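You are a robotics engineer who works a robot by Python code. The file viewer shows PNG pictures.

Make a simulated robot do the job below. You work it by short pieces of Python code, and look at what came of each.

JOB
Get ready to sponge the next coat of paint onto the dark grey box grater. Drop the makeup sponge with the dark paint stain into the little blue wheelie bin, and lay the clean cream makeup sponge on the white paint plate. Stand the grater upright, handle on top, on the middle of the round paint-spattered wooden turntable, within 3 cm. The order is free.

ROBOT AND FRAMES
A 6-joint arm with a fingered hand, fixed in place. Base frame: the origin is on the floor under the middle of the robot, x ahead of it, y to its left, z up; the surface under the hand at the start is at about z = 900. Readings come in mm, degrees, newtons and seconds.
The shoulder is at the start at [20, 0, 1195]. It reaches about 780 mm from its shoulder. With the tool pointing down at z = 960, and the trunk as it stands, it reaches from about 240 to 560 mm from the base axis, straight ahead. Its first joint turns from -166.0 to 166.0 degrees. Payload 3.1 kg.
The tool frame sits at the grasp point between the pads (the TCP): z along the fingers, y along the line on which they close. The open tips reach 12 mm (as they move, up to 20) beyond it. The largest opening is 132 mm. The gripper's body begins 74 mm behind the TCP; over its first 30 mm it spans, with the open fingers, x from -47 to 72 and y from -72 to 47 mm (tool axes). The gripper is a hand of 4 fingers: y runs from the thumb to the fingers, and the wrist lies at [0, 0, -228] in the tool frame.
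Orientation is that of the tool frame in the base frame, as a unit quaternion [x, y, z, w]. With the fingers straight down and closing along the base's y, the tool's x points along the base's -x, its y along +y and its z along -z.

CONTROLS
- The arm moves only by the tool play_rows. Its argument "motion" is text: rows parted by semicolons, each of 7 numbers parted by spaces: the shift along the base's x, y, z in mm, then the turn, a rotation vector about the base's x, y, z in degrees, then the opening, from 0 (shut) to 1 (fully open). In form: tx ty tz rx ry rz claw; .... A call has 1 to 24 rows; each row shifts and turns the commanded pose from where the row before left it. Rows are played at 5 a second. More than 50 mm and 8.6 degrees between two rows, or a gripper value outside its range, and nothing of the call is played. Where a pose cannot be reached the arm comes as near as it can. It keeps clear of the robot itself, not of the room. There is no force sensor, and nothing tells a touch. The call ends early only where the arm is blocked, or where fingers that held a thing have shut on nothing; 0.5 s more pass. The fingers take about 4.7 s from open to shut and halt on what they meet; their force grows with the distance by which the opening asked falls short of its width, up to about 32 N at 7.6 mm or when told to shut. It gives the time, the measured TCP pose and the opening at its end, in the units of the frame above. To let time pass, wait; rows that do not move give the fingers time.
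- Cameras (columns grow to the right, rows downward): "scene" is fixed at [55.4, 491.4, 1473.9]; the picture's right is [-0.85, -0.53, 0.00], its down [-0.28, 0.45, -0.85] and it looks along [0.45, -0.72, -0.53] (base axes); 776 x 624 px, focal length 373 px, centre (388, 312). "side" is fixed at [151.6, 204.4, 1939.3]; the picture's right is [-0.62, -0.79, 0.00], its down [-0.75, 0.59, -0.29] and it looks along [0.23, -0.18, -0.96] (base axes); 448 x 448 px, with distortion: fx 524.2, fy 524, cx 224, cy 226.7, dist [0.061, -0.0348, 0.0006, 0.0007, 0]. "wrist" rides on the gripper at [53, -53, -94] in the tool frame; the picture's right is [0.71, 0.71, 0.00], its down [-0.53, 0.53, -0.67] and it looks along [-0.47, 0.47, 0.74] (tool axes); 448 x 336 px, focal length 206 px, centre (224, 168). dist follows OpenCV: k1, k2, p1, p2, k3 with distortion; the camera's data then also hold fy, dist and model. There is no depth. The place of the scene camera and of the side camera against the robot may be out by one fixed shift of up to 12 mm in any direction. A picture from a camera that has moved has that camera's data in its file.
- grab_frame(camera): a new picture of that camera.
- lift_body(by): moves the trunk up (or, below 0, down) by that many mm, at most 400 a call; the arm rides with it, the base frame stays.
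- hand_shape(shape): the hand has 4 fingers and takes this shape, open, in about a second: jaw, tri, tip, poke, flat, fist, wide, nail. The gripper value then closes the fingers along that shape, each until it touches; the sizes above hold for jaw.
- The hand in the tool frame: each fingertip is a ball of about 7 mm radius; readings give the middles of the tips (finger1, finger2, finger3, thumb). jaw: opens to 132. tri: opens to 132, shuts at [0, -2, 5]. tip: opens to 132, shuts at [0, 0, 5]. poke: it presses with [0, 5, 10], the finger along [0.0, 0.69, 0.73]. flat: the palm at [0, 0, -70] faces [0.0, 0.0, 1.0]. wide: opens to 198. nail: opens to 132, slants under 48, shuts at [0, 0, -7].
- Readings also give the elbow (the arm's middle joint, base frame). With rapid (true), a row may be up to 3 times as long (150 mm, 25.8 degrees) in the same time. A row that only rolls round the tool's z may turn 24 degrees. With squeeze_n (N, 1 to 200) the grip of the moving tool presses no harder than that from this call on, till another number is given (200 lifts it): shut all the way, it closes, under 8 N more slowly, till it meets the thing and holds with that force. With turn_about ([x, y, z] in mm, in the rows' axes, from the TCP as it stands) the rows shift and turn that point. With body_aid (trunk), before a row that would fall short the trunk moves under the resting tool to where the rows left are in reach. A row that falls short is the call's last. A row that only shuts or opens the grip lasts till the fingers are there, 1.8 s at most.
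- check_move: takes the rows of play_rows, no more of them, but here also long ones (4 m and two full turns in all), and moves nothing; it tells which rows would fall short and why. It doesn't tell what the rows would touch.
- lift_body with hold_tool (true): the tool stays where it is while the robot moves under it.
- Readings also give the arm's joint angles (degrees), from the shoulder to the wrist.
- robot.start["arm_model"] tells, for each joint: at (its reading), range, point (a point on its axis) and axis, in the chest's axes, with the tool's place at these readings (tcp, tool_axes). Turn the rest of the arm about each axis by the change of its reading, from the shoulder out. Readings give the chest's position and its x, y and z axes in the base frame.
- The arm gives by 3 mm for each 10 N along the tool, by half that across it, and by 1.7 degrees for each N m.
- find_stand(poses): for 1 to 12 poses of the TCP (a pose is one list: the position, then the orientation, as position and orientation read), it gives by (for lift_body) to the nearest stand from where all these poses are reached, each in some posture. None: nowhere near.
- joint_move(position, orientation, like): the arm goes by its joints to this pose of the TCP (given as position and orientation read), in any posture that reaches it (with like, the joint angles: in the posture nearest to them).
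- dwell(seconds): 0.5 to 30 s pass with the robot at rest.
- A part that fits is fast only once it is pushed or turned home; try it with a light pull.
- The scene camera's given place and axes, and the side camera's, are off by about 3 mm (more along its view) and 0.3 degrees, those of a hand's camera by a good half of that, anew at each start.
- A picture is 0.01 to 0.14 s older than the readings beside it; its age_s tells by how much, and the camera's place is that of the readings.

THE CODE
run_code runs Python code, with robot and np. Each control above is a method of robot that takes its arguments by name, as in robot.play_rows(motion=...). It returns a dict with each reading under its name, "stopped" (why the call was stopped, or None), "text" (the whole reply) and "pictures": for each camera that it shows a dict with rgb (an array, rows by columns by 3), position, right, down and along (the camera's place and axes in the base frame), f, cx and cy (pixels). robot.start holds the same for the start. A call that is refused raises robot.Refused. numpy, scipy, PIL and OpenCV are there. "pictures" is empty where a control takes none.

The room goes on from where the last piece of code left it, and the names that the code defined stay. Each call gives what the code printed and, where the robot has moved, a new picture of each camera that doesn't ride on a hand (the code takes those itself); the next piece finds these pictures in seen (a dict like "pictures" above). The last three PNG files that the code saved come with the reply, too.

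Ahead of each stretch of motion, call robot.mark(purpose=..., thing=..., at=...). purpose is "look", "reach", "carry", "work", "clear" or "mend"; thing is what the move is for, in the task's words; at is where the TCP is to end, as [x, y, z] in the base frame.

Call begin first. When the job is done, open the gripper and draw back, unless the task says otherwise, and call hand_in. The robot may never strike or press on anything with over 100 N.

Request:
begin()

```text
The code runs in /workdir/runs/start0.
time: 0.0
position: [388.0, -90.8, 1306.5]
orientation: [0.0, 1.0, 0.001, -0.001]
opening: 131.7
shape: jaw
fingertips: [[72.0, -0.4, 5.5], [-0.1, 72.2, 4.4], [-71.6, -0.4, 5.2], [0.0, -72.8, 5.2]]
joint angles: [14.1, 19.0, 0.0, 58.5, 0.0, 102.5, -104.0]
elbow: [136.9, -28.8, 1443.0]
trunk travel left (down, up): [-319.0, 67.0]
chest position: [1.7, 0.7, 1194.0]
chest axes: [[1.0, -0.0002, -0.001], [0.0002, 1.0, -0.0005], [0.001, 0.0005, 1.0]]
at 0 s; pictures: scene, side
```

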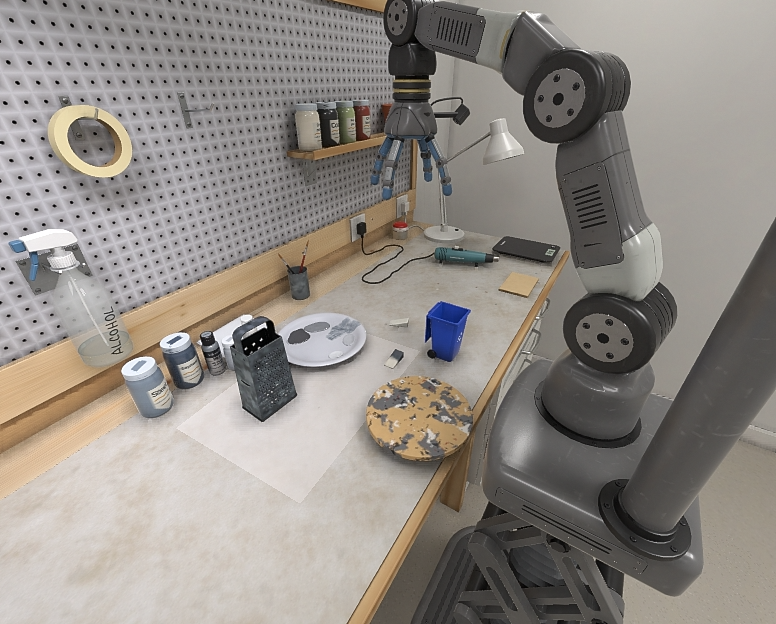

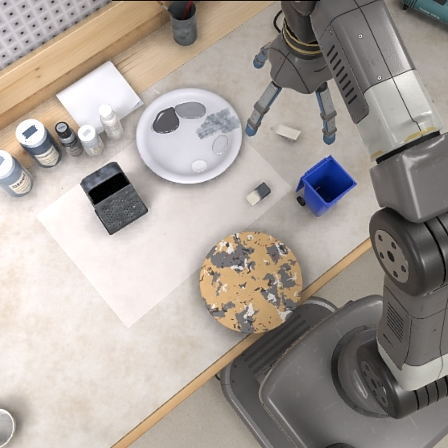

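```python
from PIL import Image
import cv2
print({k:v for k,v in robot.start.items() if k not in('pictures','text')})
P=dict(robot.start['pictures'])
w=robot.grab_frame(camera='wrist'); P.update(w['pictures'])
for k,p in P.items():
    print(k,{a:b for a,b in p.items() if a!='rgb'})
def crop(p,box,s,name):
    im=Image.fromarray(p['rgb']).crop(box); im=im.resize((int(im.width*s),int(im.height*s)),Image.BICUBIC); im.save(name)
crop(P['scene'],(200,270,500,480),4,'a.png')
crop(P['side'],(60,70,380,350),3.5,'b.png')
crop(P['wrist'],(0,0,448,336),2.5,'c.png')
```

```text
{'stopped': None, 'time': 0.0, 'position': [388.0, -90.8, 1306.5], 'orientation': [0.0, 1.0, 0.001, -0.001], 'opening': 131.7, 'shape': 'jaw', 'fingertips': [[72.0, -0.4, 5.5], [-0.1, 72.2, 4.4], [-71.6, -0.4, 5.2], [0.0, -72.8, 5.2]], 'joint angles': [14.1, 19.0, 0.0, 58.5, 0.0, 102.5, -104.0], 'elbow': [136.9, -28.8, 1443.0], 'trunk travel left (down, up)': [-319.0, 67.0], 'chest position': [1.7, 0.7, 1194.0], 'chest axes': [[1.0, -0.0002, -0.001], [0.0002, 1.0, -0.0005], [0.001, 0.0005, 1.0]], 'arm_model': {'at': [14.06, 19.02, 0.0, 58.48, 0.0, 102.49, -104.05], 'range': [[-164.0, 164.0], [-84.0, 118.0], [0.0, 0.0], [2.0, 147.0], [-164.0, 164.0], [-115.0, 115.0], [-172.0, 172.0]], 'point': [[19.0, -0.5, -150.4], [18.8, -0.6, 0.7], [44.8, -7.2, 78.7], [136.2, -30.2, 249.6], [211.0, -49.0, 301.2], [385.0, -92.6, 341.1], [385.1, -92.6, 271.1]], 'axis': [[0.001, 0.0005, -1.0], [0.243, 0.97, 0.0007], [0.0, 0.0, 0.0], [0.243, 0.97, 0.0007], [0.9468, -0.2373, 0.2173], [0.243, 0.97, 0.0007], [0.0011, 0.0004, -1.0]], 'slides': [False, False, False, False, False, False, False], 'tcp': [385.3, -92.5, 113.2], 'tool_axes': [[-1.0, 0.0003, -0.0011], [0.0003, 1.0, 0.0004], [0.0011, 0.0004, -1.0]]}}
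scene {'position': array([  55.4,  491.4, 1473.9]), 'right': array([-0.846 , -0.5332,  0.    ]), 'down': array([-0.2813,  0.4463, -0.8495]), 'along': array([ 0.4529, -0.7187, -0.5276]), 'f': 373.0, 'cx': 388.0, 'cy': 312.0, 'age_s': 0.128}
wrist {'position': array([ 334.8, -144.9, 1400. ]), 'right': array([-7.067e-01,  7.075e-01,  2.000e-04]), 'down': array([0.5273, 0.5265, 0.667 ]), 'along': array([ 0.4718,  0.4715, -0.745 ]), 'f': 206.5, 'cx': 224.0, 'cy': 168.0, 'age_s': 0.112}
side {'position': array([ 151.6,  204.4, 1939.3]), 'right': array([-0.6191, -0.7854,  0.    ]), 'down': array([-0.7515,  0.5924, -0.2902]), 'along': array([ 0.2279, -0.1797, -0.957 ]), 'f': 524.2, 'cx': 224.0, 'cy': 226.7, 'fy': 524.0, 'dist': array([ 0.061 , -0.0348,  0.0006,  0.0007,  0.    ]), 'model': 'radial', 'age_s': 0.113}
at 0 s; pictures: a.png, b.png, c.png
```

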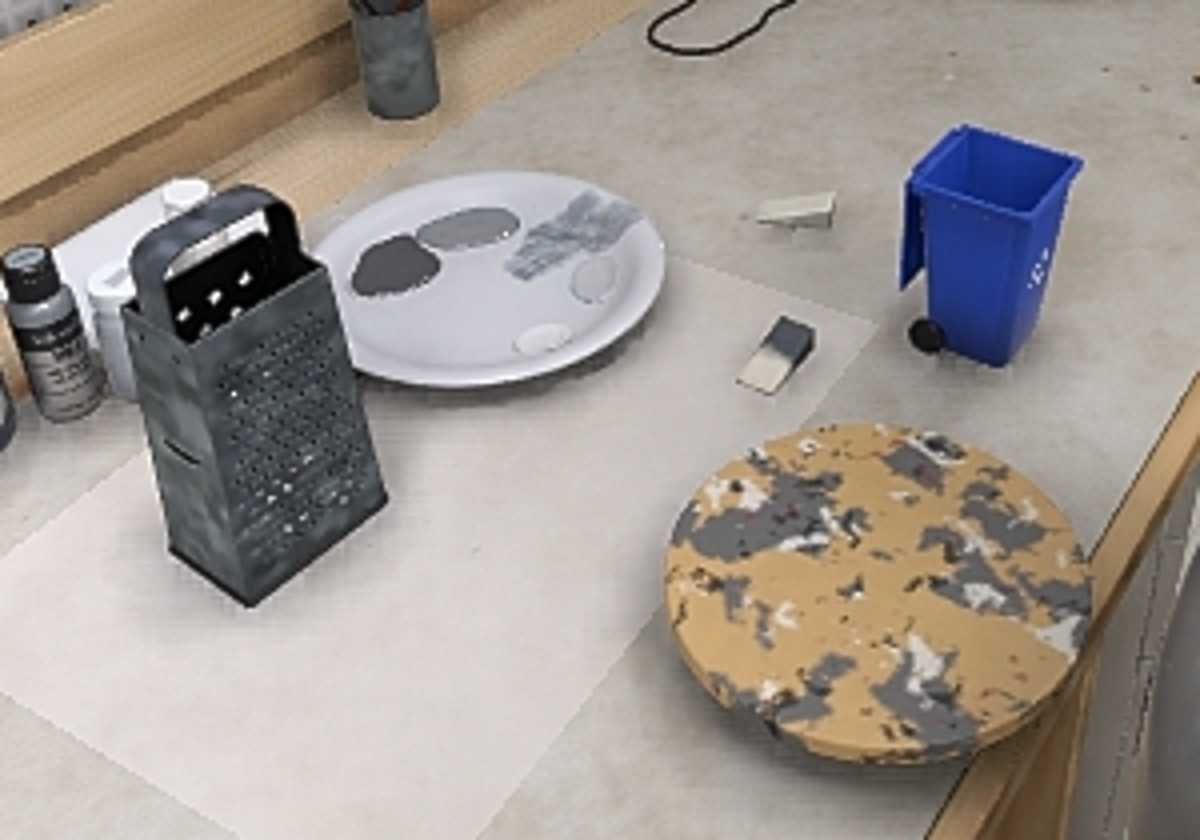

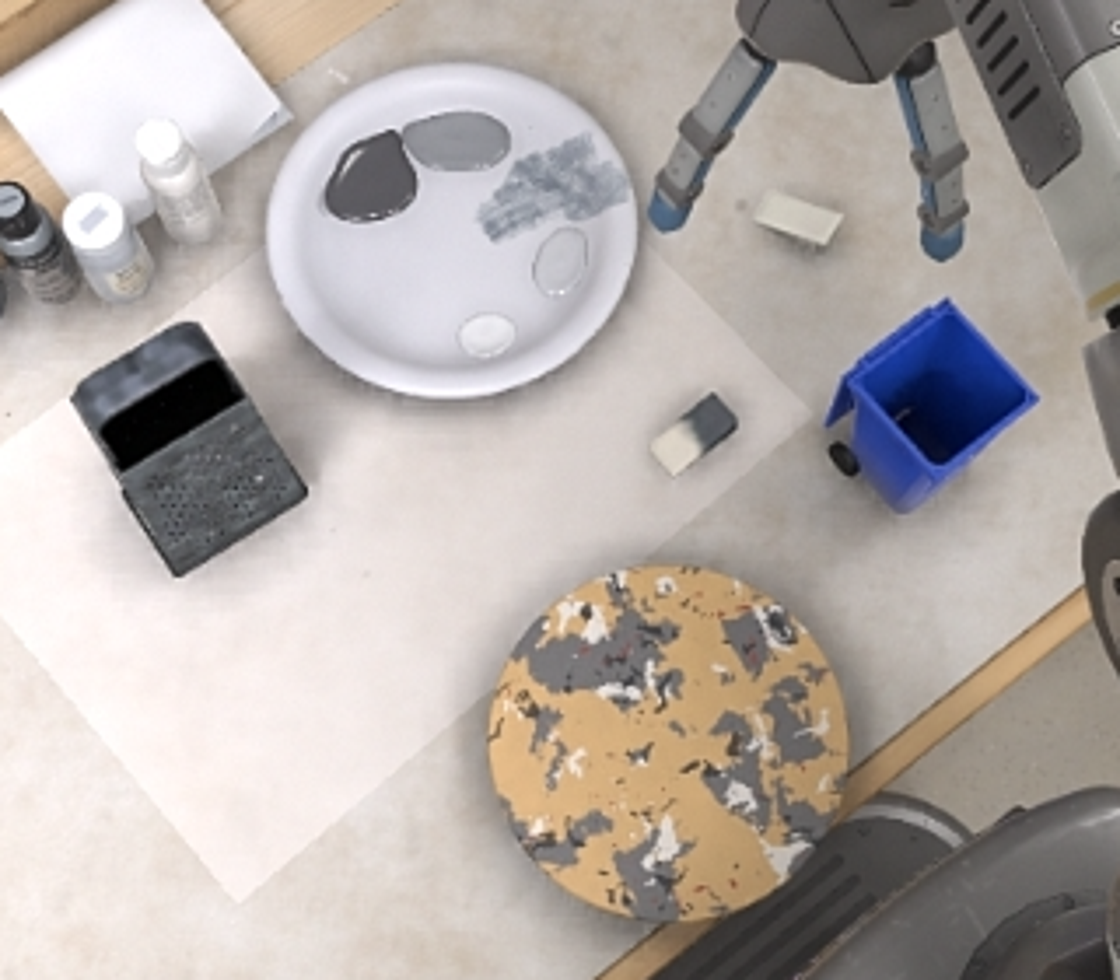

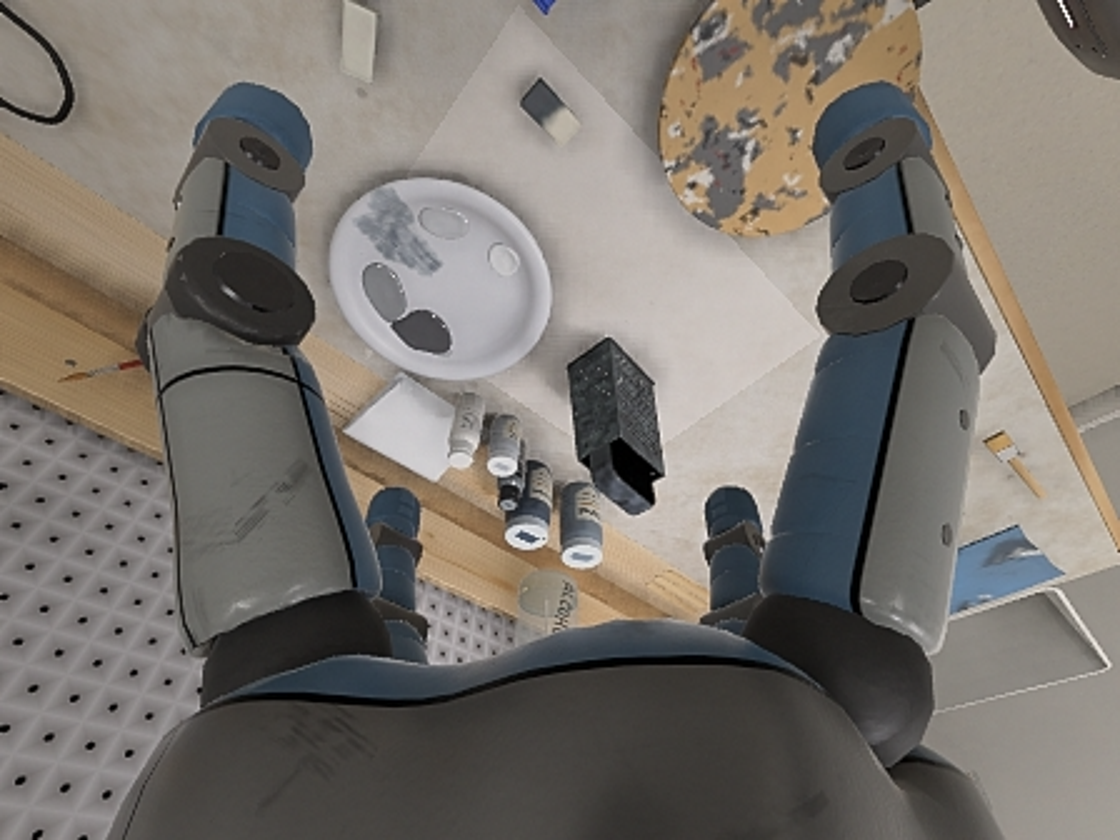

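```python
from PIL import ImageDraw
def ray(p,u,v):
    if 'dist' in p:
        K=np.array([[p['f'],0,p['cx']],[0,p['fy'],p['cy']],[0,0,1.]])
        x,y=cv2.undistortPoints(np.array([[[u,v]]],float),K,np.array(p['dist'])).ravel()
    else: x,y=(u-p['cx'])/p['f'],(v-p['cy'])/p['f']
    d=x*np.array(p['right'])+y*np.array(p['down'])+np.array(p['along'])
    return np.array(p['position'],float),d/np.linalg.norm(d)
def onz(p,u,v,z):
    o,d=ray(p,u,v); return o+d*(z-o[2])/d[2]
def proj(p,X):
    X=np.array(X,float)-p['position']; z=X@p['along']; x=X@p['right']/z; y=X@p['down']/z
    if 'dist' in p:
        k1,k2,p1,p2,k3=p['dist']; r=x*x+y*y; c=1+k1*r+k2*r*r+k3*r**3
        x,y=x*c+2*p1*x*y+p2*(r+2*x*x), y*c+p1*(r+2*y*y)+2*p2*x*y
        return np.array([p['f']*x+p['cx'],p['fy']*y+p['cy']]).T
    return np.array([p['f']*x+p['cx'],p['f']*y+p['cy']]).T
def tri(obs):
    A=np.zeros((3,3));b=np.zeros(3);R=[]
    for p,u,v in obs:
        o,d=ray(p,u,v);M=np.eye(3)-np.outer(d,d);A+=M;b+=M@o;R.append((o,M))
    X=np.linalg.solve(A,b); return X.round(1),[round(float(np.linalg.norm(M@(X-o))),1) for o,M in R]
def zoom(p,box,s,step=10,pts=None,gam=1.0):
    a=(255*(p['rgb']/255.)**gam).astype(np.uint8)
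    im=Image.fromarray(a).crop(box); im=im.resize((int(im.width*s),int(im.height*s)),Image.BICUBIC)
    d=ImageDraw.Draw(im)
    for u in range((box[0]//step+1)*step,box[2],step):
        x=(u-box[0])*s; d.line([x,0,x,8],fill='red'); d.text((x+2,8),str(u),fill='red')
        for v in range((box[1]//step+1)*step,box[3],step):
            y=(v-box[1])*s; d.ellipse([x-1,y-1,x+1,y+1],fill='red')
    for v in range((box[1]//step+1)*step,box[3],step):
        y=(v-box[1])*s; d.line([0,y,8,y],fill='red'); d.text((10,y-4),str(v),fill='red')
    if pts is not None:
        for q in pts:
            u,v=proj(p,q); x=(u-box[0])*s;y=(v-box[1])*s; d.ellipse([x-2,y-2,x+2,y+2],fill='lime')
    return im
def row(ims,name):
    W=sum(i.width for i in ims);H=max(i.height for i in ims);o=Image.new('RGB',(W,H));x=0
    for i in ims:o.paste(i,(x,0));x+=i.width
    o.save(name)
S,D,W=P['scene'],P['side'],P['wrist']
row([zoom(S,(375,305,425,375),11),zoom(D,(235,110,310,215),7.3),zoom(W,(125,0,240,70),5)],'a.png')
row([zoom(S,(220,305,310,430),6,gam=.6),zoom(D,(70,150,160,245),6,gam=.6),zoom(W,(215,125,275,215),8,gam=.6)],'b.png')
row([zoom(S,(415,290,480,370),9,gam=.7),zoom(D,(285,145,365,225),9,gam=.7)],'c.png')
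```

```text
at 0 s; pictures: a.png, b.png, c.png
```

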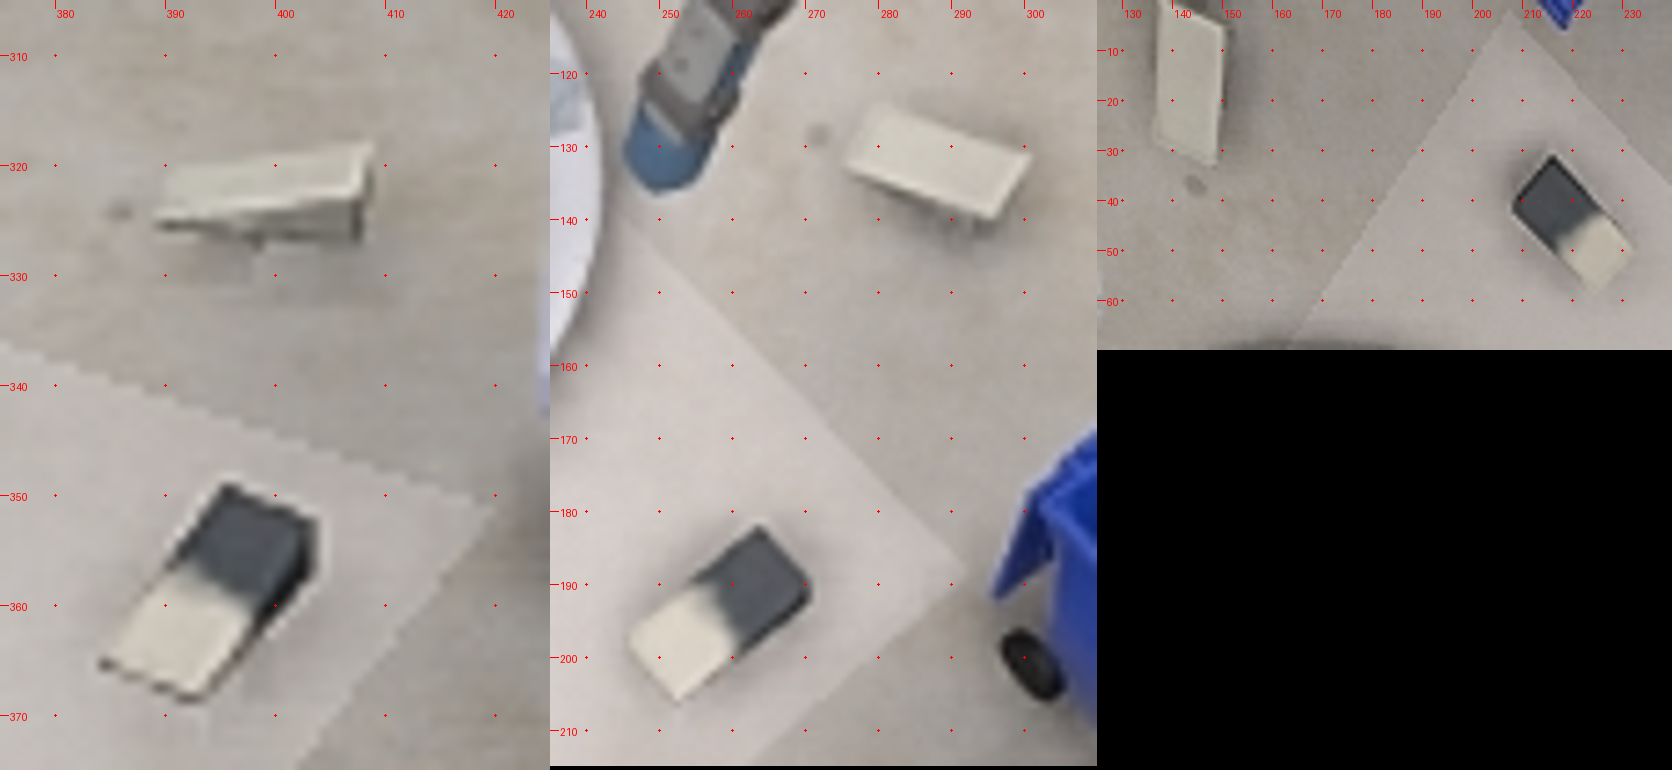

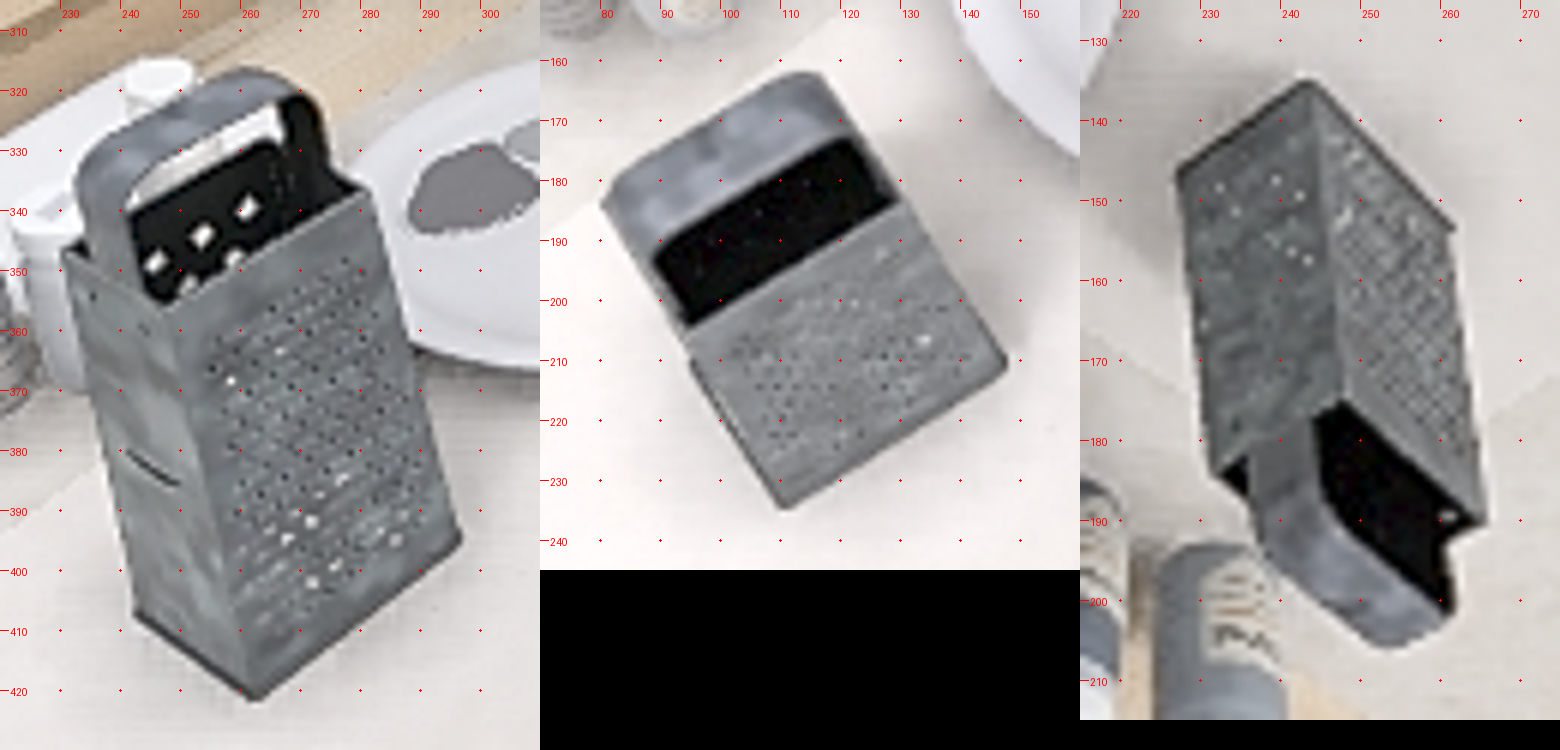

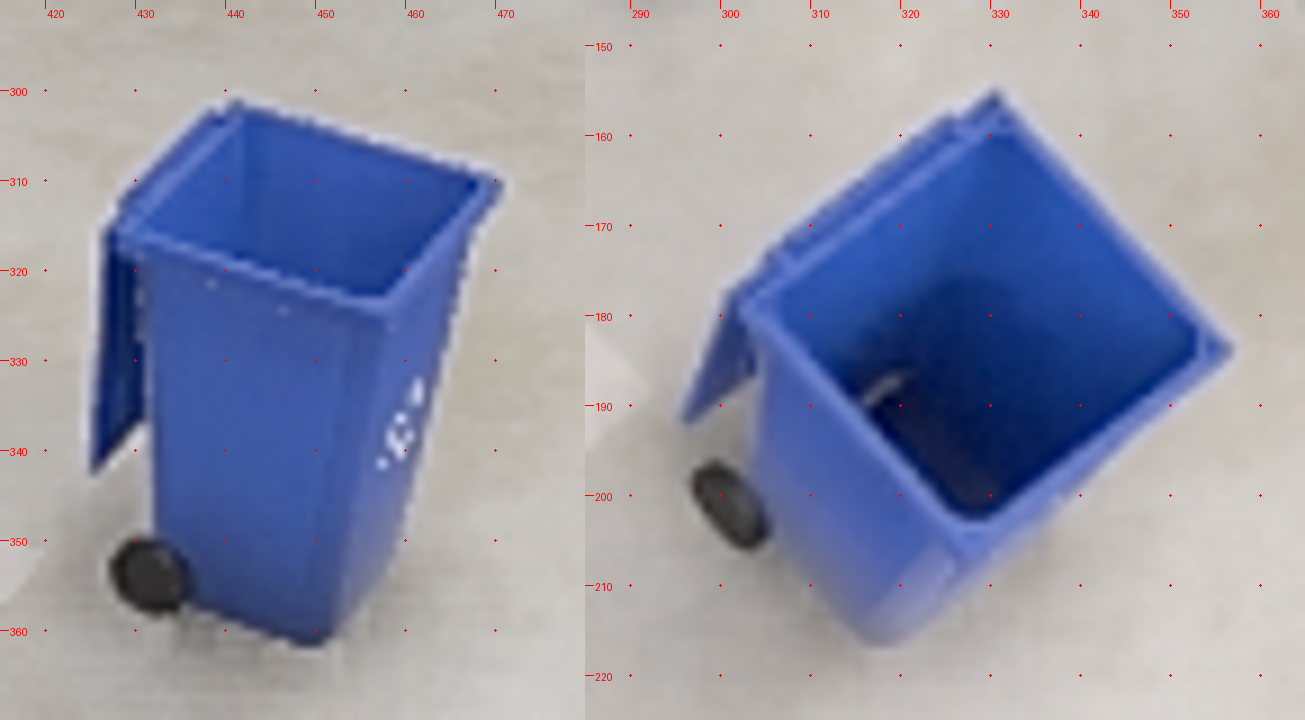

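```python
pts={
'paper_corner':[(420,351.2),(292.3,187.8),(207,2)],
'paper_corner2':[(301,503),(128.5,328),(327,133)],
'spot':[(386,324.2),(271.8,128.3),(144.8,37)],
'dirty_thinA':[(384,365.2),(245.5,197.5),(224.5,58.5)],
'dirty_thinB':[(392.7,368.5),(252.5,206.2),(232.3,50)],
'dirty_thickA':[(395.7,349),(263.7,182),(207.7,41)],
'dirty_thickB':[(403.7,352.2),(270.8,190),(216,31)],
'clean_thinA':[(389.2,325),(275.5,132.7),(148.7,33.2)],
'clean_thinB':[(391,320.3),(280,123.7),(136,28)],
'clean_thickA':[(407.2,322.5),(296.2,140),(150.5,5.5)],
'clean_thickB':[(408.8,318),(301,130.8),None],
'gr_b1':[(297,395.5),(148.2,211),(243.5,134.7)],
'gr_b2':[(262.5,422),(110.5,235),(262,153.3)],
'gr_b3':[(242,407.5),None,None],
'gr_b4':[None,None,(226.8,146.5)],
'gr_t1':[(281.3,336.8),(129.7,183.3),(247.7,174.7)],
'gr_t2':[(247.7,356.3),(94.5,205),(266,190.3)],
'gr_t3':[(230,347),(80,184),None],
'gr_t4':[(265,328),None,(231.3,184.3)],
'bin1':[(441,301),(330.7,155),None],
'bin2':[(471,309.7),(357.2,183.7),None],
'bin3':[(457.5,325),(328,206),None],
'bin4':[(427.5,315.5),(301.5,178.5),None],
}
for k,(s,d,w_) in pts.items():
    obs=[(c,*q) for c,q in zip((S,D,W),(s,d,w_)) if q]
    print(k,'all',tri(obs) if len(obs)>1 else '', 'SD',tri(obs[:2]) if s and d else '', '| z900:',[onz(*o,900)[:2].round(0) for o in obs])
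r=robot.start
from scipy.spatial.transform import Rotation as Ro
R=Ro.from_quat(r['orientation']); tips=R.apply(r['fingertips'])+r['position']
row([zoom(S,(360,130,470,210),7,pts=tips),zoom(D,(235,40,345,150),7,pts=tips)],'a.png')
```

```text
paper_corner all (array([ 372. , -149.8,  922.1]), [2.9, 0.4, 2.6]) SD (array([ 371.1, -150.7,  921.4]), [1.6, 1.6]) | z900: [array([ 382., -176.]), array([ 377., -158.]), array([ 376., -149.])]
paper_corner2 all (array([351.7, 279. , 908.2]), [2.5, 3.7, 1.9]) SD (array([347.7, 281.2, 919.6]), [1.0, 1.0]) | z900: [array([357., 273.]), array([352., 283.]), array([352., 284.])]
spot all (array([ 500.2, -200.7,  926.2]), [2.3, 2.2, 1.5]) SD (array([ 502. , -204.2,  922.6]), [1.7, 1.7]) | z900: [array([ 519., -233.]), array([ 511., -213.]), array([ 510., -202.])]
dirty_thinA all (array([416.1, -60.9, 921.6]), [1.6, 0.4, 1.7]) SD (array([415.1, -60.8, 921.9]), [0.8, 0.8]) | z900: [array([429., -83.]), array([422., -66.]), array([421., -57.])]
dirty_thinB all (array([392.9, -60.6, 922.1]), [1.8, 1.1, 2.2]) SD (array([391. , -59.6, 923.9]), [0.8, 0.8]) | z900: [array([405., -84.]), array([397., -65.]), array([398., -57.])]
dirty_thickA all (array([ 414.6, -108.1,  937.7]), [2.3, 1.4, 1.6]) SD (array([ 413. , -107. ,  939.3]), [1.6, 1.6]) | z900: [array([ 438., -152.]), array([ 425., -118.]), array([ 423., -105.])]
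dirty_thickB all (array([ 392. , -108. ,  937.6]), [1.7, 1.1, 0.9]) SD (array([ 391.1, -107.2,  938.8]), [1.3, 1.3]) | z900: [array([ 414., -151.]), array([ 402., -119.]), array([ 398., -105.])]
clean_thinA all (array([ 487.6, -198.4,  929.3]), [1.5, 1.8, 1.8]) SD (array([ 489.1, -202. ,  925.6]), [0.5, 0.5]) | z900: [array([ 509., -235.]), array([ 498., -212.]), array([ 498., -200.])]
clean_thinB all (array([ 497.1, -220.2,  929. ]), [2.7, 1.9, 2.0]) SD (array([ 498.5, -223.7,  925.4]), [1.7, 1.7]) | z900: [array([ 517., -257.]), array([ 509., -234.]), array([ 508., -223.])]
clean_thickA all (array([ 444.4, -216.7,  942. ]), [1.6, 1.5, 2.3]) SD (array([ 444.9, -219.6,  939.3]), [0.4, 0.4]) | z900: [array([ 473., -272.]), array([ 457., -236.]), array([ 456., -222.])]
clean_thickB all (array([ 454.2, -242.4,  937.8]), [1.5, 1.5]) SD (array([ 454.2, -242.4,  937.8]), [1.5, 1.5]) | z900: [array([ 481., -295.]), array([ 467., -259.])]
gr_b1 all (array([517.3, 112.9, 917. ]), [0.7, 1.1, 1.3]) SD (array([516.9, 113.8, 919. ]), [0.5, 0.5]) | z900: [array([532., 101.]), array([524., 112.]), array([522., 121.])]
gr_b2 all (array([522.4, 201.3, 916.9]), [1.7, 2.6, 2.5]) SD (array([520.7, 202.9, 922.1]), [1.2, 1.2]) | z900: [array([538., 191.]), array([530., 204.]), array([527., 211.])]
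gr_b3 all  SD  | z900: [array([604., 187.])]
gr_b4 all  SD  | z900: [array([585., 117.])]
gr_t1 all (array([ 525.2,  120. , 1066.8]), [1.9, 2.9, 2.5]) SD (array([ 523.7,  121.8, 1070.8]), [1.6, 1.6]) | z900: [array([720., -36.]), array([599., 107.]), array([617., 249.])]
gr_t2 all (array([ 529.9,  192.3, 1066.4]), [2.7, 2.6, 4.0]) SD (array([ 528.7,  193.9, 1071.4]), [0.9, 0.9]) | z900: [array([729.,  67.]), array([604., 193.]), array([621., 355.])]
gr_t3 all (array([ 577.8,  191.9, 1070.2]), [0.6, 0.6]) SD (array([ 577.8,  191.9, 1070.2]), [0.6, 0.6]) | z900: [array([797.,  65.]), array([662., 190.])]
gr_t4 all (array([ 571.3,  114.8, 1067.5]), [1.7, 1.7]) SD  | z900: [array([788., -41.]), array([688., 244.])]
bin1 all (array([ 351.8, -208.1, 1038.4]), [1.0, 1.0]) SD (array([ 351.8, -208.1, 1038.4]), [1.0, 1.0]) | z900: [array([ 445., -431.]), array([ 384., -271.])]
bin2 all (array([ 278.4, -207.7, 1038.9]), [1.3, 1.3]) SD (array([ 278.4, -207.7, 1038.9]), [1.3, 1.3]) | z900: [array([ 348., -432.]), array([ 299., -271.])]
bin3 all (array([ 279.9, -137.9, 1036.8]), [0.6, 0.6]) SD (array([ 279.9, -137.9, 1036.8]), [0.6, 0.6]) | z900: [array([ 349., -335.]), array([ 300., -190.])]
bin4 all (array([ 349.6, -134.8, 1038.7]), [1.1, 1.1]) SD (array([ 349.6, -134.8, 1038.7]), [1.1, 1.1]) | z900: [array([ 442., -335.]), array([ 381., -187.])]
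at 0 s; pictures: a.png
```

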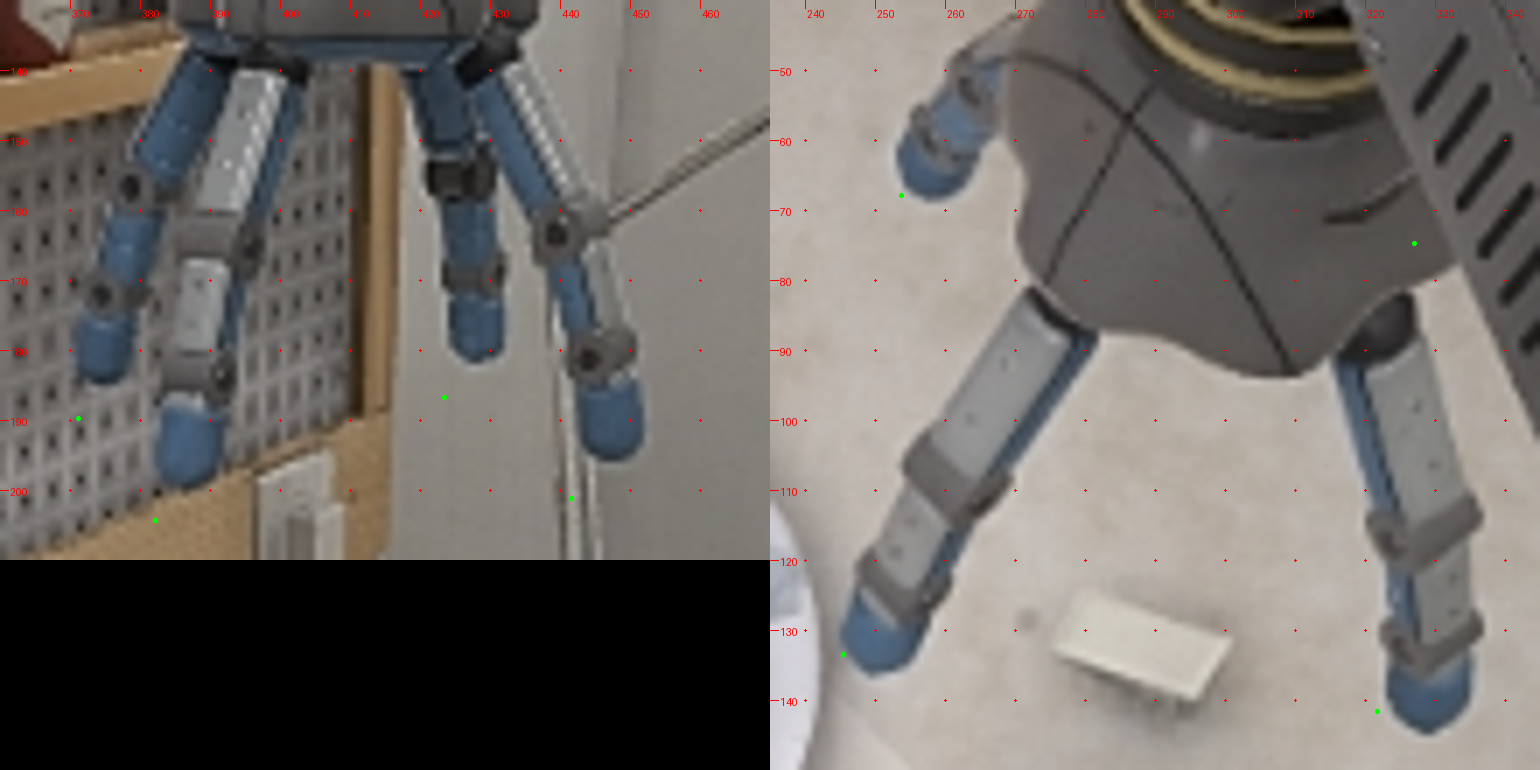

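```python
from scipy.optimize import least_squares
tipobs=[('S',2,(374.8,181.0)),('S',1,(387,195.3)),('S',3,(428,178.2)),('S',0,(447.3,191.6)),('D',2,(258.6,63.2)),('D',1,(250.8,131)),('D',0,(328.8,139))]
for i in range(3):
    o=[({'S':S,'D':D}[c],*q) for c,j,q in tipobs if j==i]; X,e=tri(o); print(X-tips[i],e)
def adj(p,dp,dr):
    q=dict(p);Rr=Ro.from_rotvec(np.radians(dr)); q['position']=np.array(p['position'])+dp
    for k in('right','down','along'): q[k]=Rr.apply(p[k])
    return q
names=[k for k,v in pts.items() if sum(x is not None for x in v)>1]
X0=np.array([tri([(c,*q) for c,q in zip((S,D,W),pts[k]) if q])[0] for k in names])
flat={'paper_corner':0,'paper_corner2':0,'spot':0,'gr_b1':0.5,'gr_b2':0.5}
def cams(x): return adj(S,x[0:3]+x[3:6],x[6:9]),adj(D,x[0:3]+x[9:12],x[12:15]),adj(W,x[15:18],x[18:21])
def res(x):
    C=cams(x);X=x[22:].reshape(-1,3);r=[x[0:3]/8,x[3:6]/2.5,x[6:9]/.25,x[9:12]/2.5,x[12:15]/.25,x[15:18]/1.5,x[18:21]/.15]
    for k,Xi in zip(names,X):
        for c,q in zip(C,pts[k]):
            if q: r.append((proj(c,Xi)-q)/(1.5 if k=='paper_corner2' else .6))
        if k in flat: r.append([(Xi[2]-x[21]-flat[k])/.5])
    for c,j,q in tipobs: r.append((proj(C['SD'.index(c)],tips[j])-q)/.8)
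    return np.concatenate(r)
sol=least_squares(res,np.r_[np.zeros(21),910,X0.ravel()],loss='soft_l1');x=sol.x
print(x[:21].reshape(-1,3).round(2),x[21],sol.cost)
for k,Xi in zip(names,x[22:].reshape(-1,3)): print(k,Xi.round(1))
S2,D2,W2=cams(x); cal=x[:22].copy()
J=sol.jac;print('sd table',np.sqrt(np.linalg.inv(J.T@J)[21,21]))
row([zoom(S,(355,365,485,475),6),zoom(D,(190,220,315,345),6)],'a.png')
row([zoom(S,(270,305,375,375),6),zoom(D,(130,80,250,190),6)],'b.png')
```

```text
[-7.48914322 -2.21085678 16.35677829] [0.5, 0.5]
[-7.39134422 -2.60865578 15.05578269] [0.3, 0.3]
[-6.58945602 -2.31054398 16.24397891] [0.3, 0.3]
[[ 6.750e+00  2.520e+00 -1.372e+01]
 [ 1.100e-01 -8.000e-02 -5.400e-01]
 [ 1.300e-01  1.000e-02  4.000e-02]
 [ 4.000e-01  3.200e-01 -1.400e-01]
 [-2.000e-02  1.400e-01  7.000e-02]
 [ 1.020e+00  2.800e-01 -4.200e-01]
 [ 3.000e-02 -4.000e-02 -8.000e-02]] 905.3303004708528 9.593203401454566
paper_corner [ 377.4 -148.2  905.3]
paper_corner2 [353.6 284.3 905.3]
spot [ 509.1 -201.5  905.4]
dirty_thinA [421.7 -57.6 906.2]
dirty_thinB [398.1 -57.3 906.9]
dirty_thickA [ 420.6 -106.   920.7]
dirty_thickB [ 397.5 -105.6  921.2]
clean_thinA [ 495.9 -198.8  909.7]
clean_thinB [ 506.1 -221.3  908.4]
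clean_thickA [ 452.  -217.7  922.1]
clean_thickB [ 461.5 -240.3  920.6]
gr_b1 [521.9 118.  905.8]
gr_b2 [526.9 206.4 905.9]
gr_t1 [ 529.7  125.5 1056.2]
gr_t2 [ 533.8  197.7 1057.2]
gr_t3 [ 583.5  195.6 1055.6]
gr_t4 [ 577.3  121.1 1056.2]
bin1 [ 358.9 -206.2 1021.6]
bin2 [ 285.4 -206.  1022.1]
bin3 [ 286.6 -135.9 1020.2]
bin4 [ 356.5 -132.5 1022.2]
sd table 3.4982809688903793
at 0 s; pictures: a.png, b.png
```

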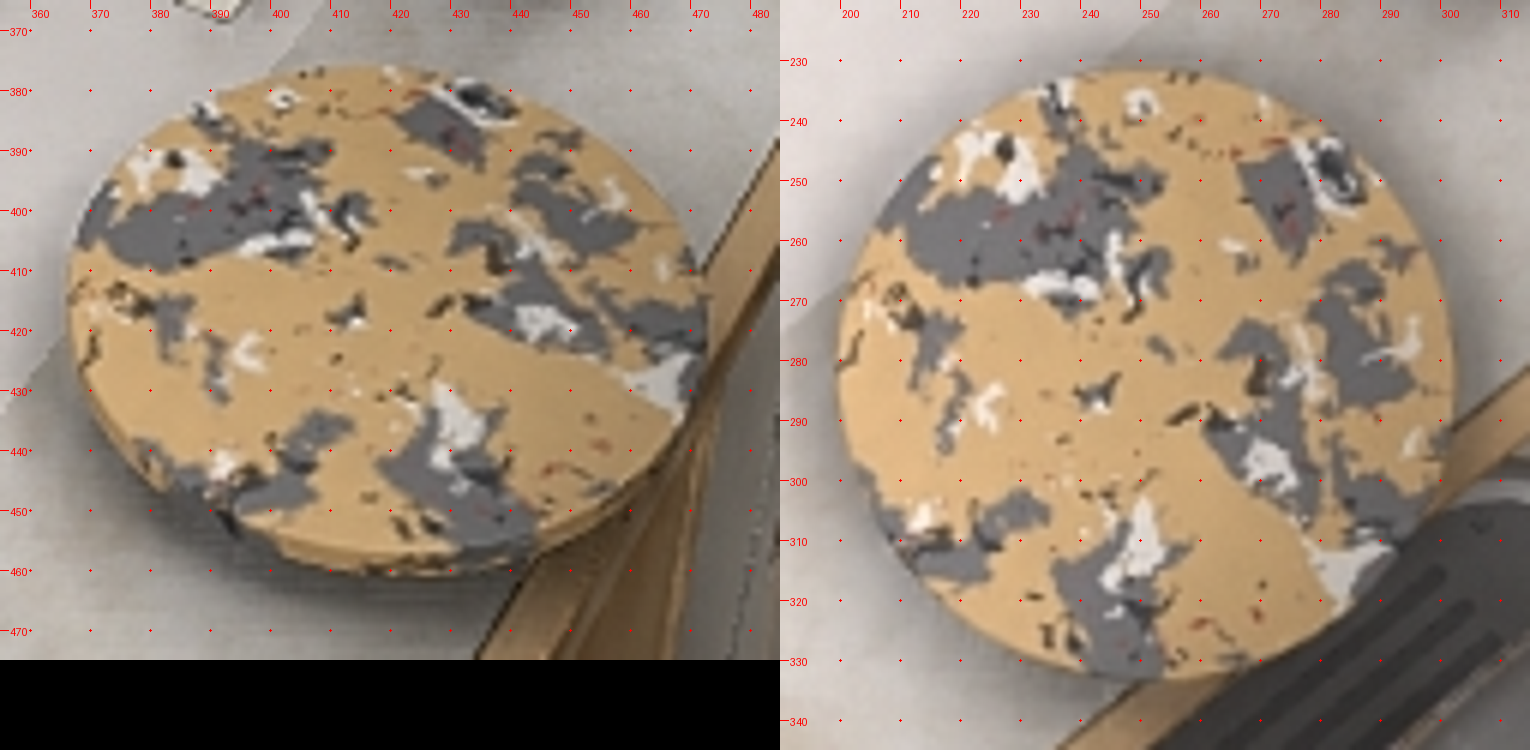

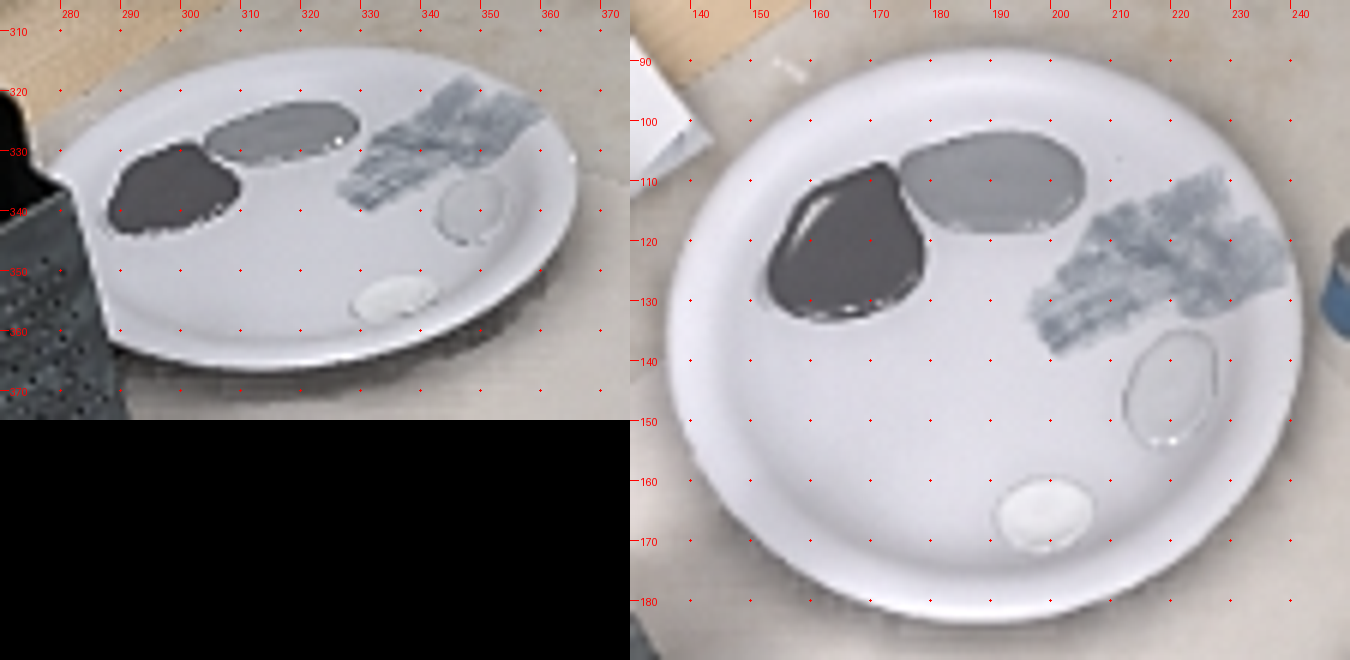

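```python
for n,s,d in [('tt1',(384,391.5),(227.5,245)),('tt2',(402,381.3),(250.2,237.3)),('tt3',(413.5,418.7),(243.5,287.3)),('tt4',(392,442.3),(213.5,306.5)),('tt5',(437.3,408.3),(269.7,282.5)),('tt6',(453.5,434.7),(270.3,317.3)),
 ('pl_white',(335.7,355),(199,165.7)),('pl_grey',(348.5,339.7),(220,145)),('pl_dark',(302,328.7),(172.5,107)),('pl_smear',(331,340),(200.5,139))]:
    print(n,tri([(S2,*s),(D2,*d)]))
def circ(obs,z0):
    def f(x): return [np.linalg.norm(onz(c,u,v,x[3])[:2]-x[:2])-x[2] for c,u,v in obs]
    c0=np.mean([onz(c,u,v,z0) for c,u,v in obs],0)
    s=least_squares(f,[c0[0],c0[1],100,z0]);return s.x.round(1),np.round(s.fun,1)
print(circ([(D2,250,231.3),(D2,199.5,283),(D2,302.5,285),(D2,251,333.3),(D2,214,247),(D2,287,247),(D2,286,320),(D2,214.5,319),(S2,413,376),(S2,366.2,413),(S2,473,420),(S2,425,457.5)],935))
print(circ([(D2,190,87.7),(D2,136.2,136),(D2,242.2,133),(D2,188,184),(S2,325,312.7),(S2,366.3,334),(S2,313,366.7)],925))
# handle
for z in (1085,1090,1095,1100):
    print(z,[onz(D2,*q,z).round(0) for q in[(97,168.5),(104,181.5)]],[onz(S2,*q,z).round(0) for q in[(247,321.8),(254,327)]],[onz(W2,*q,z).round(0) for q in[(246,201.3),(252,194)]])
print(onz(D2,172,149,910),onz(D2,160,135,910),onz(D2,190,163,910),onz(D2,155,155,910),onz(D2,197,135,910))
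```

```text
tt1 (array([358.9,  39.2, 935.6]), [0.3, 0.3])
tt2 (array([343.8,  -5.6, 935.1]), [0.4, 0.4])
tt3 (array([276. ,  66.8, 933. ]), [1.2, 1.2])
tt4 (array([281.5, 134.1, 935.4]), [0.4, 0.4])
tt5 (array([251.2,  21.1, 933.2]), [0.1, 0.1])
tt6 (array([199.9,  62.5, 934.1]), [0.3, 0.3])
pl_white (array([536., -25., 909.]), [0.1, 0.1])
pl_grey (array([546.1, -88.3, 910.2]), [0.4, 0.4])
pl_dark (array([680.3, -63.6, 908.8]), [0.4, 0.4])
pl_smear (array([582.7, -64.5, 909.9]), [0.3, 0.3])
(array([275.6,  48.1,  98.5, 934.4]), array([ 0.6, -0.5,  0.3, -0.5, -1. , -0.2, -0.5,  1.1,  0.4,  0.1, -0.2,
        0.5]))
(array([600. , -48.8, 111.6, 922.4]), array([-0.3, -0.3,  0.1, -0.2,  0.5, -0.4,  0.6]))
1085 [array([ 575.,  157., 1085.]), array([ 548.,  161., 1085.])] [array([ 583.,  152., 1085.]), array([ 559.,  156., 1085.])] [array([ 574.,  167., 1085.]), array([ 547.,  157., 1085.])]
1090 [array([ 572.,  157., 1090.]), array([ 545.,  161., 1090.])] [array([ 576.,  156., 1090.]), array([ 552.,  161., 1090.])] [array([ 571.,  162., 1090.]), array([ 544.,  152., 1090.])]
1095 [array([ 570.,  158., 1095.]), array([ 543.,  162., 1095.])] [array([ 569.,  161., 1095.]), array([ 545.,  165., 1095.])] [array([ 567.,  157., 1095.]), array([ 540.,  148., 1095.])]
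1100 [array([ 567.,  158., 1100.]), array([ 541.,  162., 1100.])] [array([ 562.,  165., 1100.]), array([ 539.,  170., 1100.])] [array([ 563.,  152., 1100.]), array([ 537.,  143., 1100.])]
[601.08290082  -3.04356243 910.        ] [642.93462098  -2.34368198 910.        ] [552.08461386 -13.63247857 910.        ] [612.03332572  33.3476595  910.        ] [594.39540912 -64.39989124 910.        ]
at 0 s; pictures: none, as the robot has not moved
```

```python
from scipy.interpolate import PchipInterpolator
from scipy.spatial.transform import Slerp
R0=Ro.from_quat([0,1,0,0])
def ori(yaw,tilt=0,az=0):
    # tilt: fingers lean outward towards azimuth az
    a=np.radians(az); ax=np.array([np.sin(a),-np.cos(a),0])
    return Ro.from_rotvec(ax*np.radians(tilt))*Ro.from_euler('z',yaw,degrees=True)*R0
cur={'p':np.array(robot.start['position']),'R':Ro.from_quat(robot.start['orientation']),'g':1.0}
def plan(wps,vmax=40,wmax=8.0,nmin=2,start=None):
    c=start or cur
    Ps=np.array([c['p']]+[w[0] for w in wps],float);Rs=[c['R']]+[w[1] for w in wps];G=[c['g']]+[w[2] for w in wps]
    L=[0]
    for i in range(len(wps)): L.append(L[-1]+max(np.linalg.norm(Ps[i+1]-Ps[i])/vmax,np.degrees((Rs[i+1]*Rs[i].inv()).magnitude())/wmax,.05))
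    L=np.array(L)/L[-1]; fp=PchipInterpolator(L,Ps); fr=Slerp(L,Ro.concatenate(Rs))
    for n in range(nmin,80):
        v=np.minimum(1,np.minimum(np.arange(1,n+1),np.arange(n,0,-1))/2.6); s=np.clip(np.r_[0,np.cumsum(v)/v.sum()],0,1)
        p=fp(s);Rr=fr(s);dp=np.diff(p,axis=0);dr=np.degrees((Rr[1:]*Rr[:-1].inv()).as_rotvec())
        if np.linalg.norm(dp,axis=1).max()<=min(49,vmax*1.2) and np.linalg.norm(dr,axis=1).max()<=min(8.5,wmax*1.06):break
    g=np.interp(s,L,G)[1:]
    rows=[' '.join('%.3f'%a for a in (*dp[i],*dr[i],g[i])) for i in range(n)]
    return rows,{'p':Ps[-1],'R':Rs[-1],'g':G[-1]},p
def show(r): print({k:r[k] for k in('stopped','time','position','orientation','opening','fingertips','joint angles','chest position')})
def go(wps,**k):
    global cur,last
    pk={a:k.pop(a) for a in('vmax','wmax','nmin') if a in k}
    rows,end,_=plan(wps,**pk)
    for i in range(0,len(rows),24):
        last=robot.play_rows(motion=';'.join(rows[i:i+24]),**k)
        if last['stopped']: print(last['text']);break
    cur=end;show(last);print('rows',len(rows),'err',(np.array(last['position'])-cur['p']).round(1));return last
def chk(wps,**k):
    rows,end,_=plan(wps,**k);print(len(rows),robot.check_move(motion=';'.join(rows[:24]))['text'])
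def pose(p,R): return [*map(float,p),*map(float,R.as_quat())]
print(robot.find_stand(poses=[pose((409,-93,917),ori(-90)),pose((322,-170,1030),ori(-135)),pose((468,-224,917),ori(-157)),pose((590,-15,925),ori(-90,10,0)),pose((556,160,1040),ori(-93,7,16)),pose((276,48,1070),ori(-93,7,16))])['text'])
robot.mark(purpose='reach',thing='makeup sponge with the dark paint stain',at=[409,-94,918])
show(robot.hand_shape(shape='tip'))
wps=[((409,-92,1070),ori(-90),.42),((409,-93,985),ori(-90),.36)]
chk(wps)
```

```text
by: None
{'stopped': None, 'time': 0.9, 'position': [388.5, -90.5, 1306.5], 'orientation': [0.0, 1.0, 0.0, -0.001], 'opening': 131.8, 'fingertips': [[94.6, -0.2, -8.5], [-0.1, 72.2, 4.4], [-95.2, 1.2, -7.6], [0.0, -72.8, 5.2]], 'joint angles': [14.0, 19.2, 0.0, 58.3, 0.0, 102.6, -104.0], 'chest position': [1.7, 0.7, 1194.0]}
15 every row is in reach
fingertips at the last pose, as now bent (base frame): [[408.0, 1.0, 993.0], [479.0, -94.0, 980.0], [408.0, -189.0, 994.0], [334.0, -94.0, 981.0]]
at 1 s; pictures: scene, side
```

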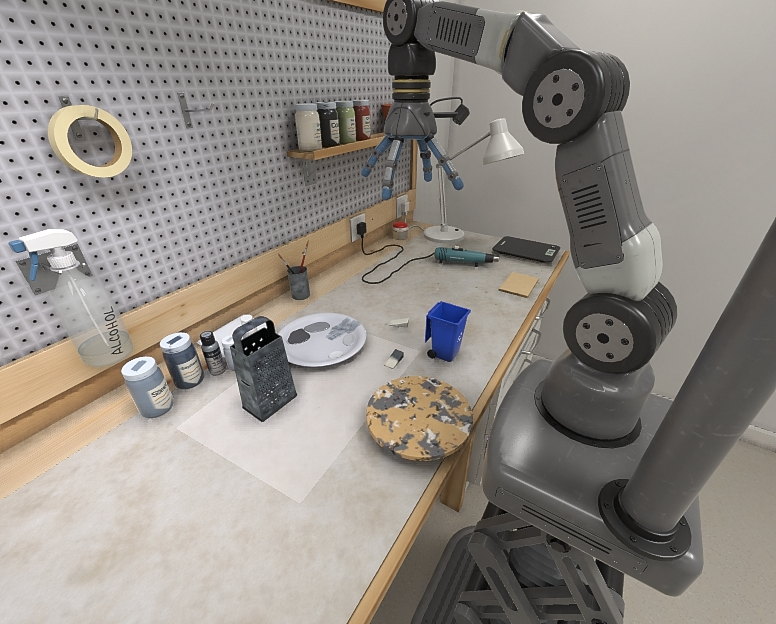

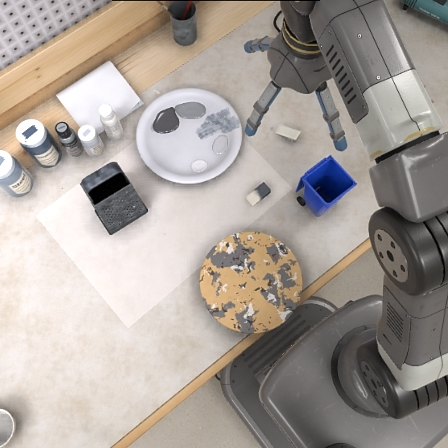

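```python
def fs(p,R): return robot.find_stand(poses=[pose(p,R)])['text']
for p,a in [((409,-93,917),(-90,)),((322,-170,1030),(-135,)),((468,-224,917),(-157,)),((590,-15,925),(-90,10,0)),((590,-15,925),(-90,14,0)),((556,160,1040),(-93,7,16)),((556,160,1040),(-93,10,16)),((556,160,1120),(-93,10,16)),((540,155,1120),(-93,10,16)),((276,48,1070),(-93,7,16)),((276,48,1070),(-93,0,16)),((276,48,1070),(-183,7,16)),((276,48,1070),(-183,8,-74)),((276,48,1070),(-93,8,106))]:
    print(p,a,fs(p,ori(*a)))
print('lid',tri([(S2,425.3,342.7),(D2,296,192.3)]),tri([(S2,426.5,315.5),(D2,301,177.5)]))
row([zoom(S,(110,305,270,425),5),zoom(D,(0,90,135,205),5)],'a.png')
```

```text
(409, -93, 917) (-90,) by: 0.0
(322, -170, 1030) (-135,) by: 0.0
(468, -224, 917) (-157,) by: 0.0
(590, -15, 925) (-90, 10, 0) by: None
(590, -15, 925) (-90, 14, 0) by: 0.0
(556, 160, 1040) (-93, 7, 16) by: None
(556, 160, 1040) (-93, 10, 16) by: None
(556, 160, 1120) (-93, 10, 16) by: None
(540, 155, 1120) (-93, 10, 16) by: None
(276, 48, 1070) (-93, 7, 16) by: 0.0
(276, 48, 1070) (-93, 0, 16) by: 0.0
(276, 48, 1070) (-183, 7, 16) by: 0.0
(276, 48, 1070) (-183, 8, -74) by: 0.0
(276, 48, 1070) (-93, 8, 106) by: 0.0
lid (array([ 357.3, -132.7,  947.9]), [0.1, 0.1]) (array([ 359. , -133.6, 1020.6]), [0.1, 0.1])
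at 1 s; pictures: scene, side, a.png
```

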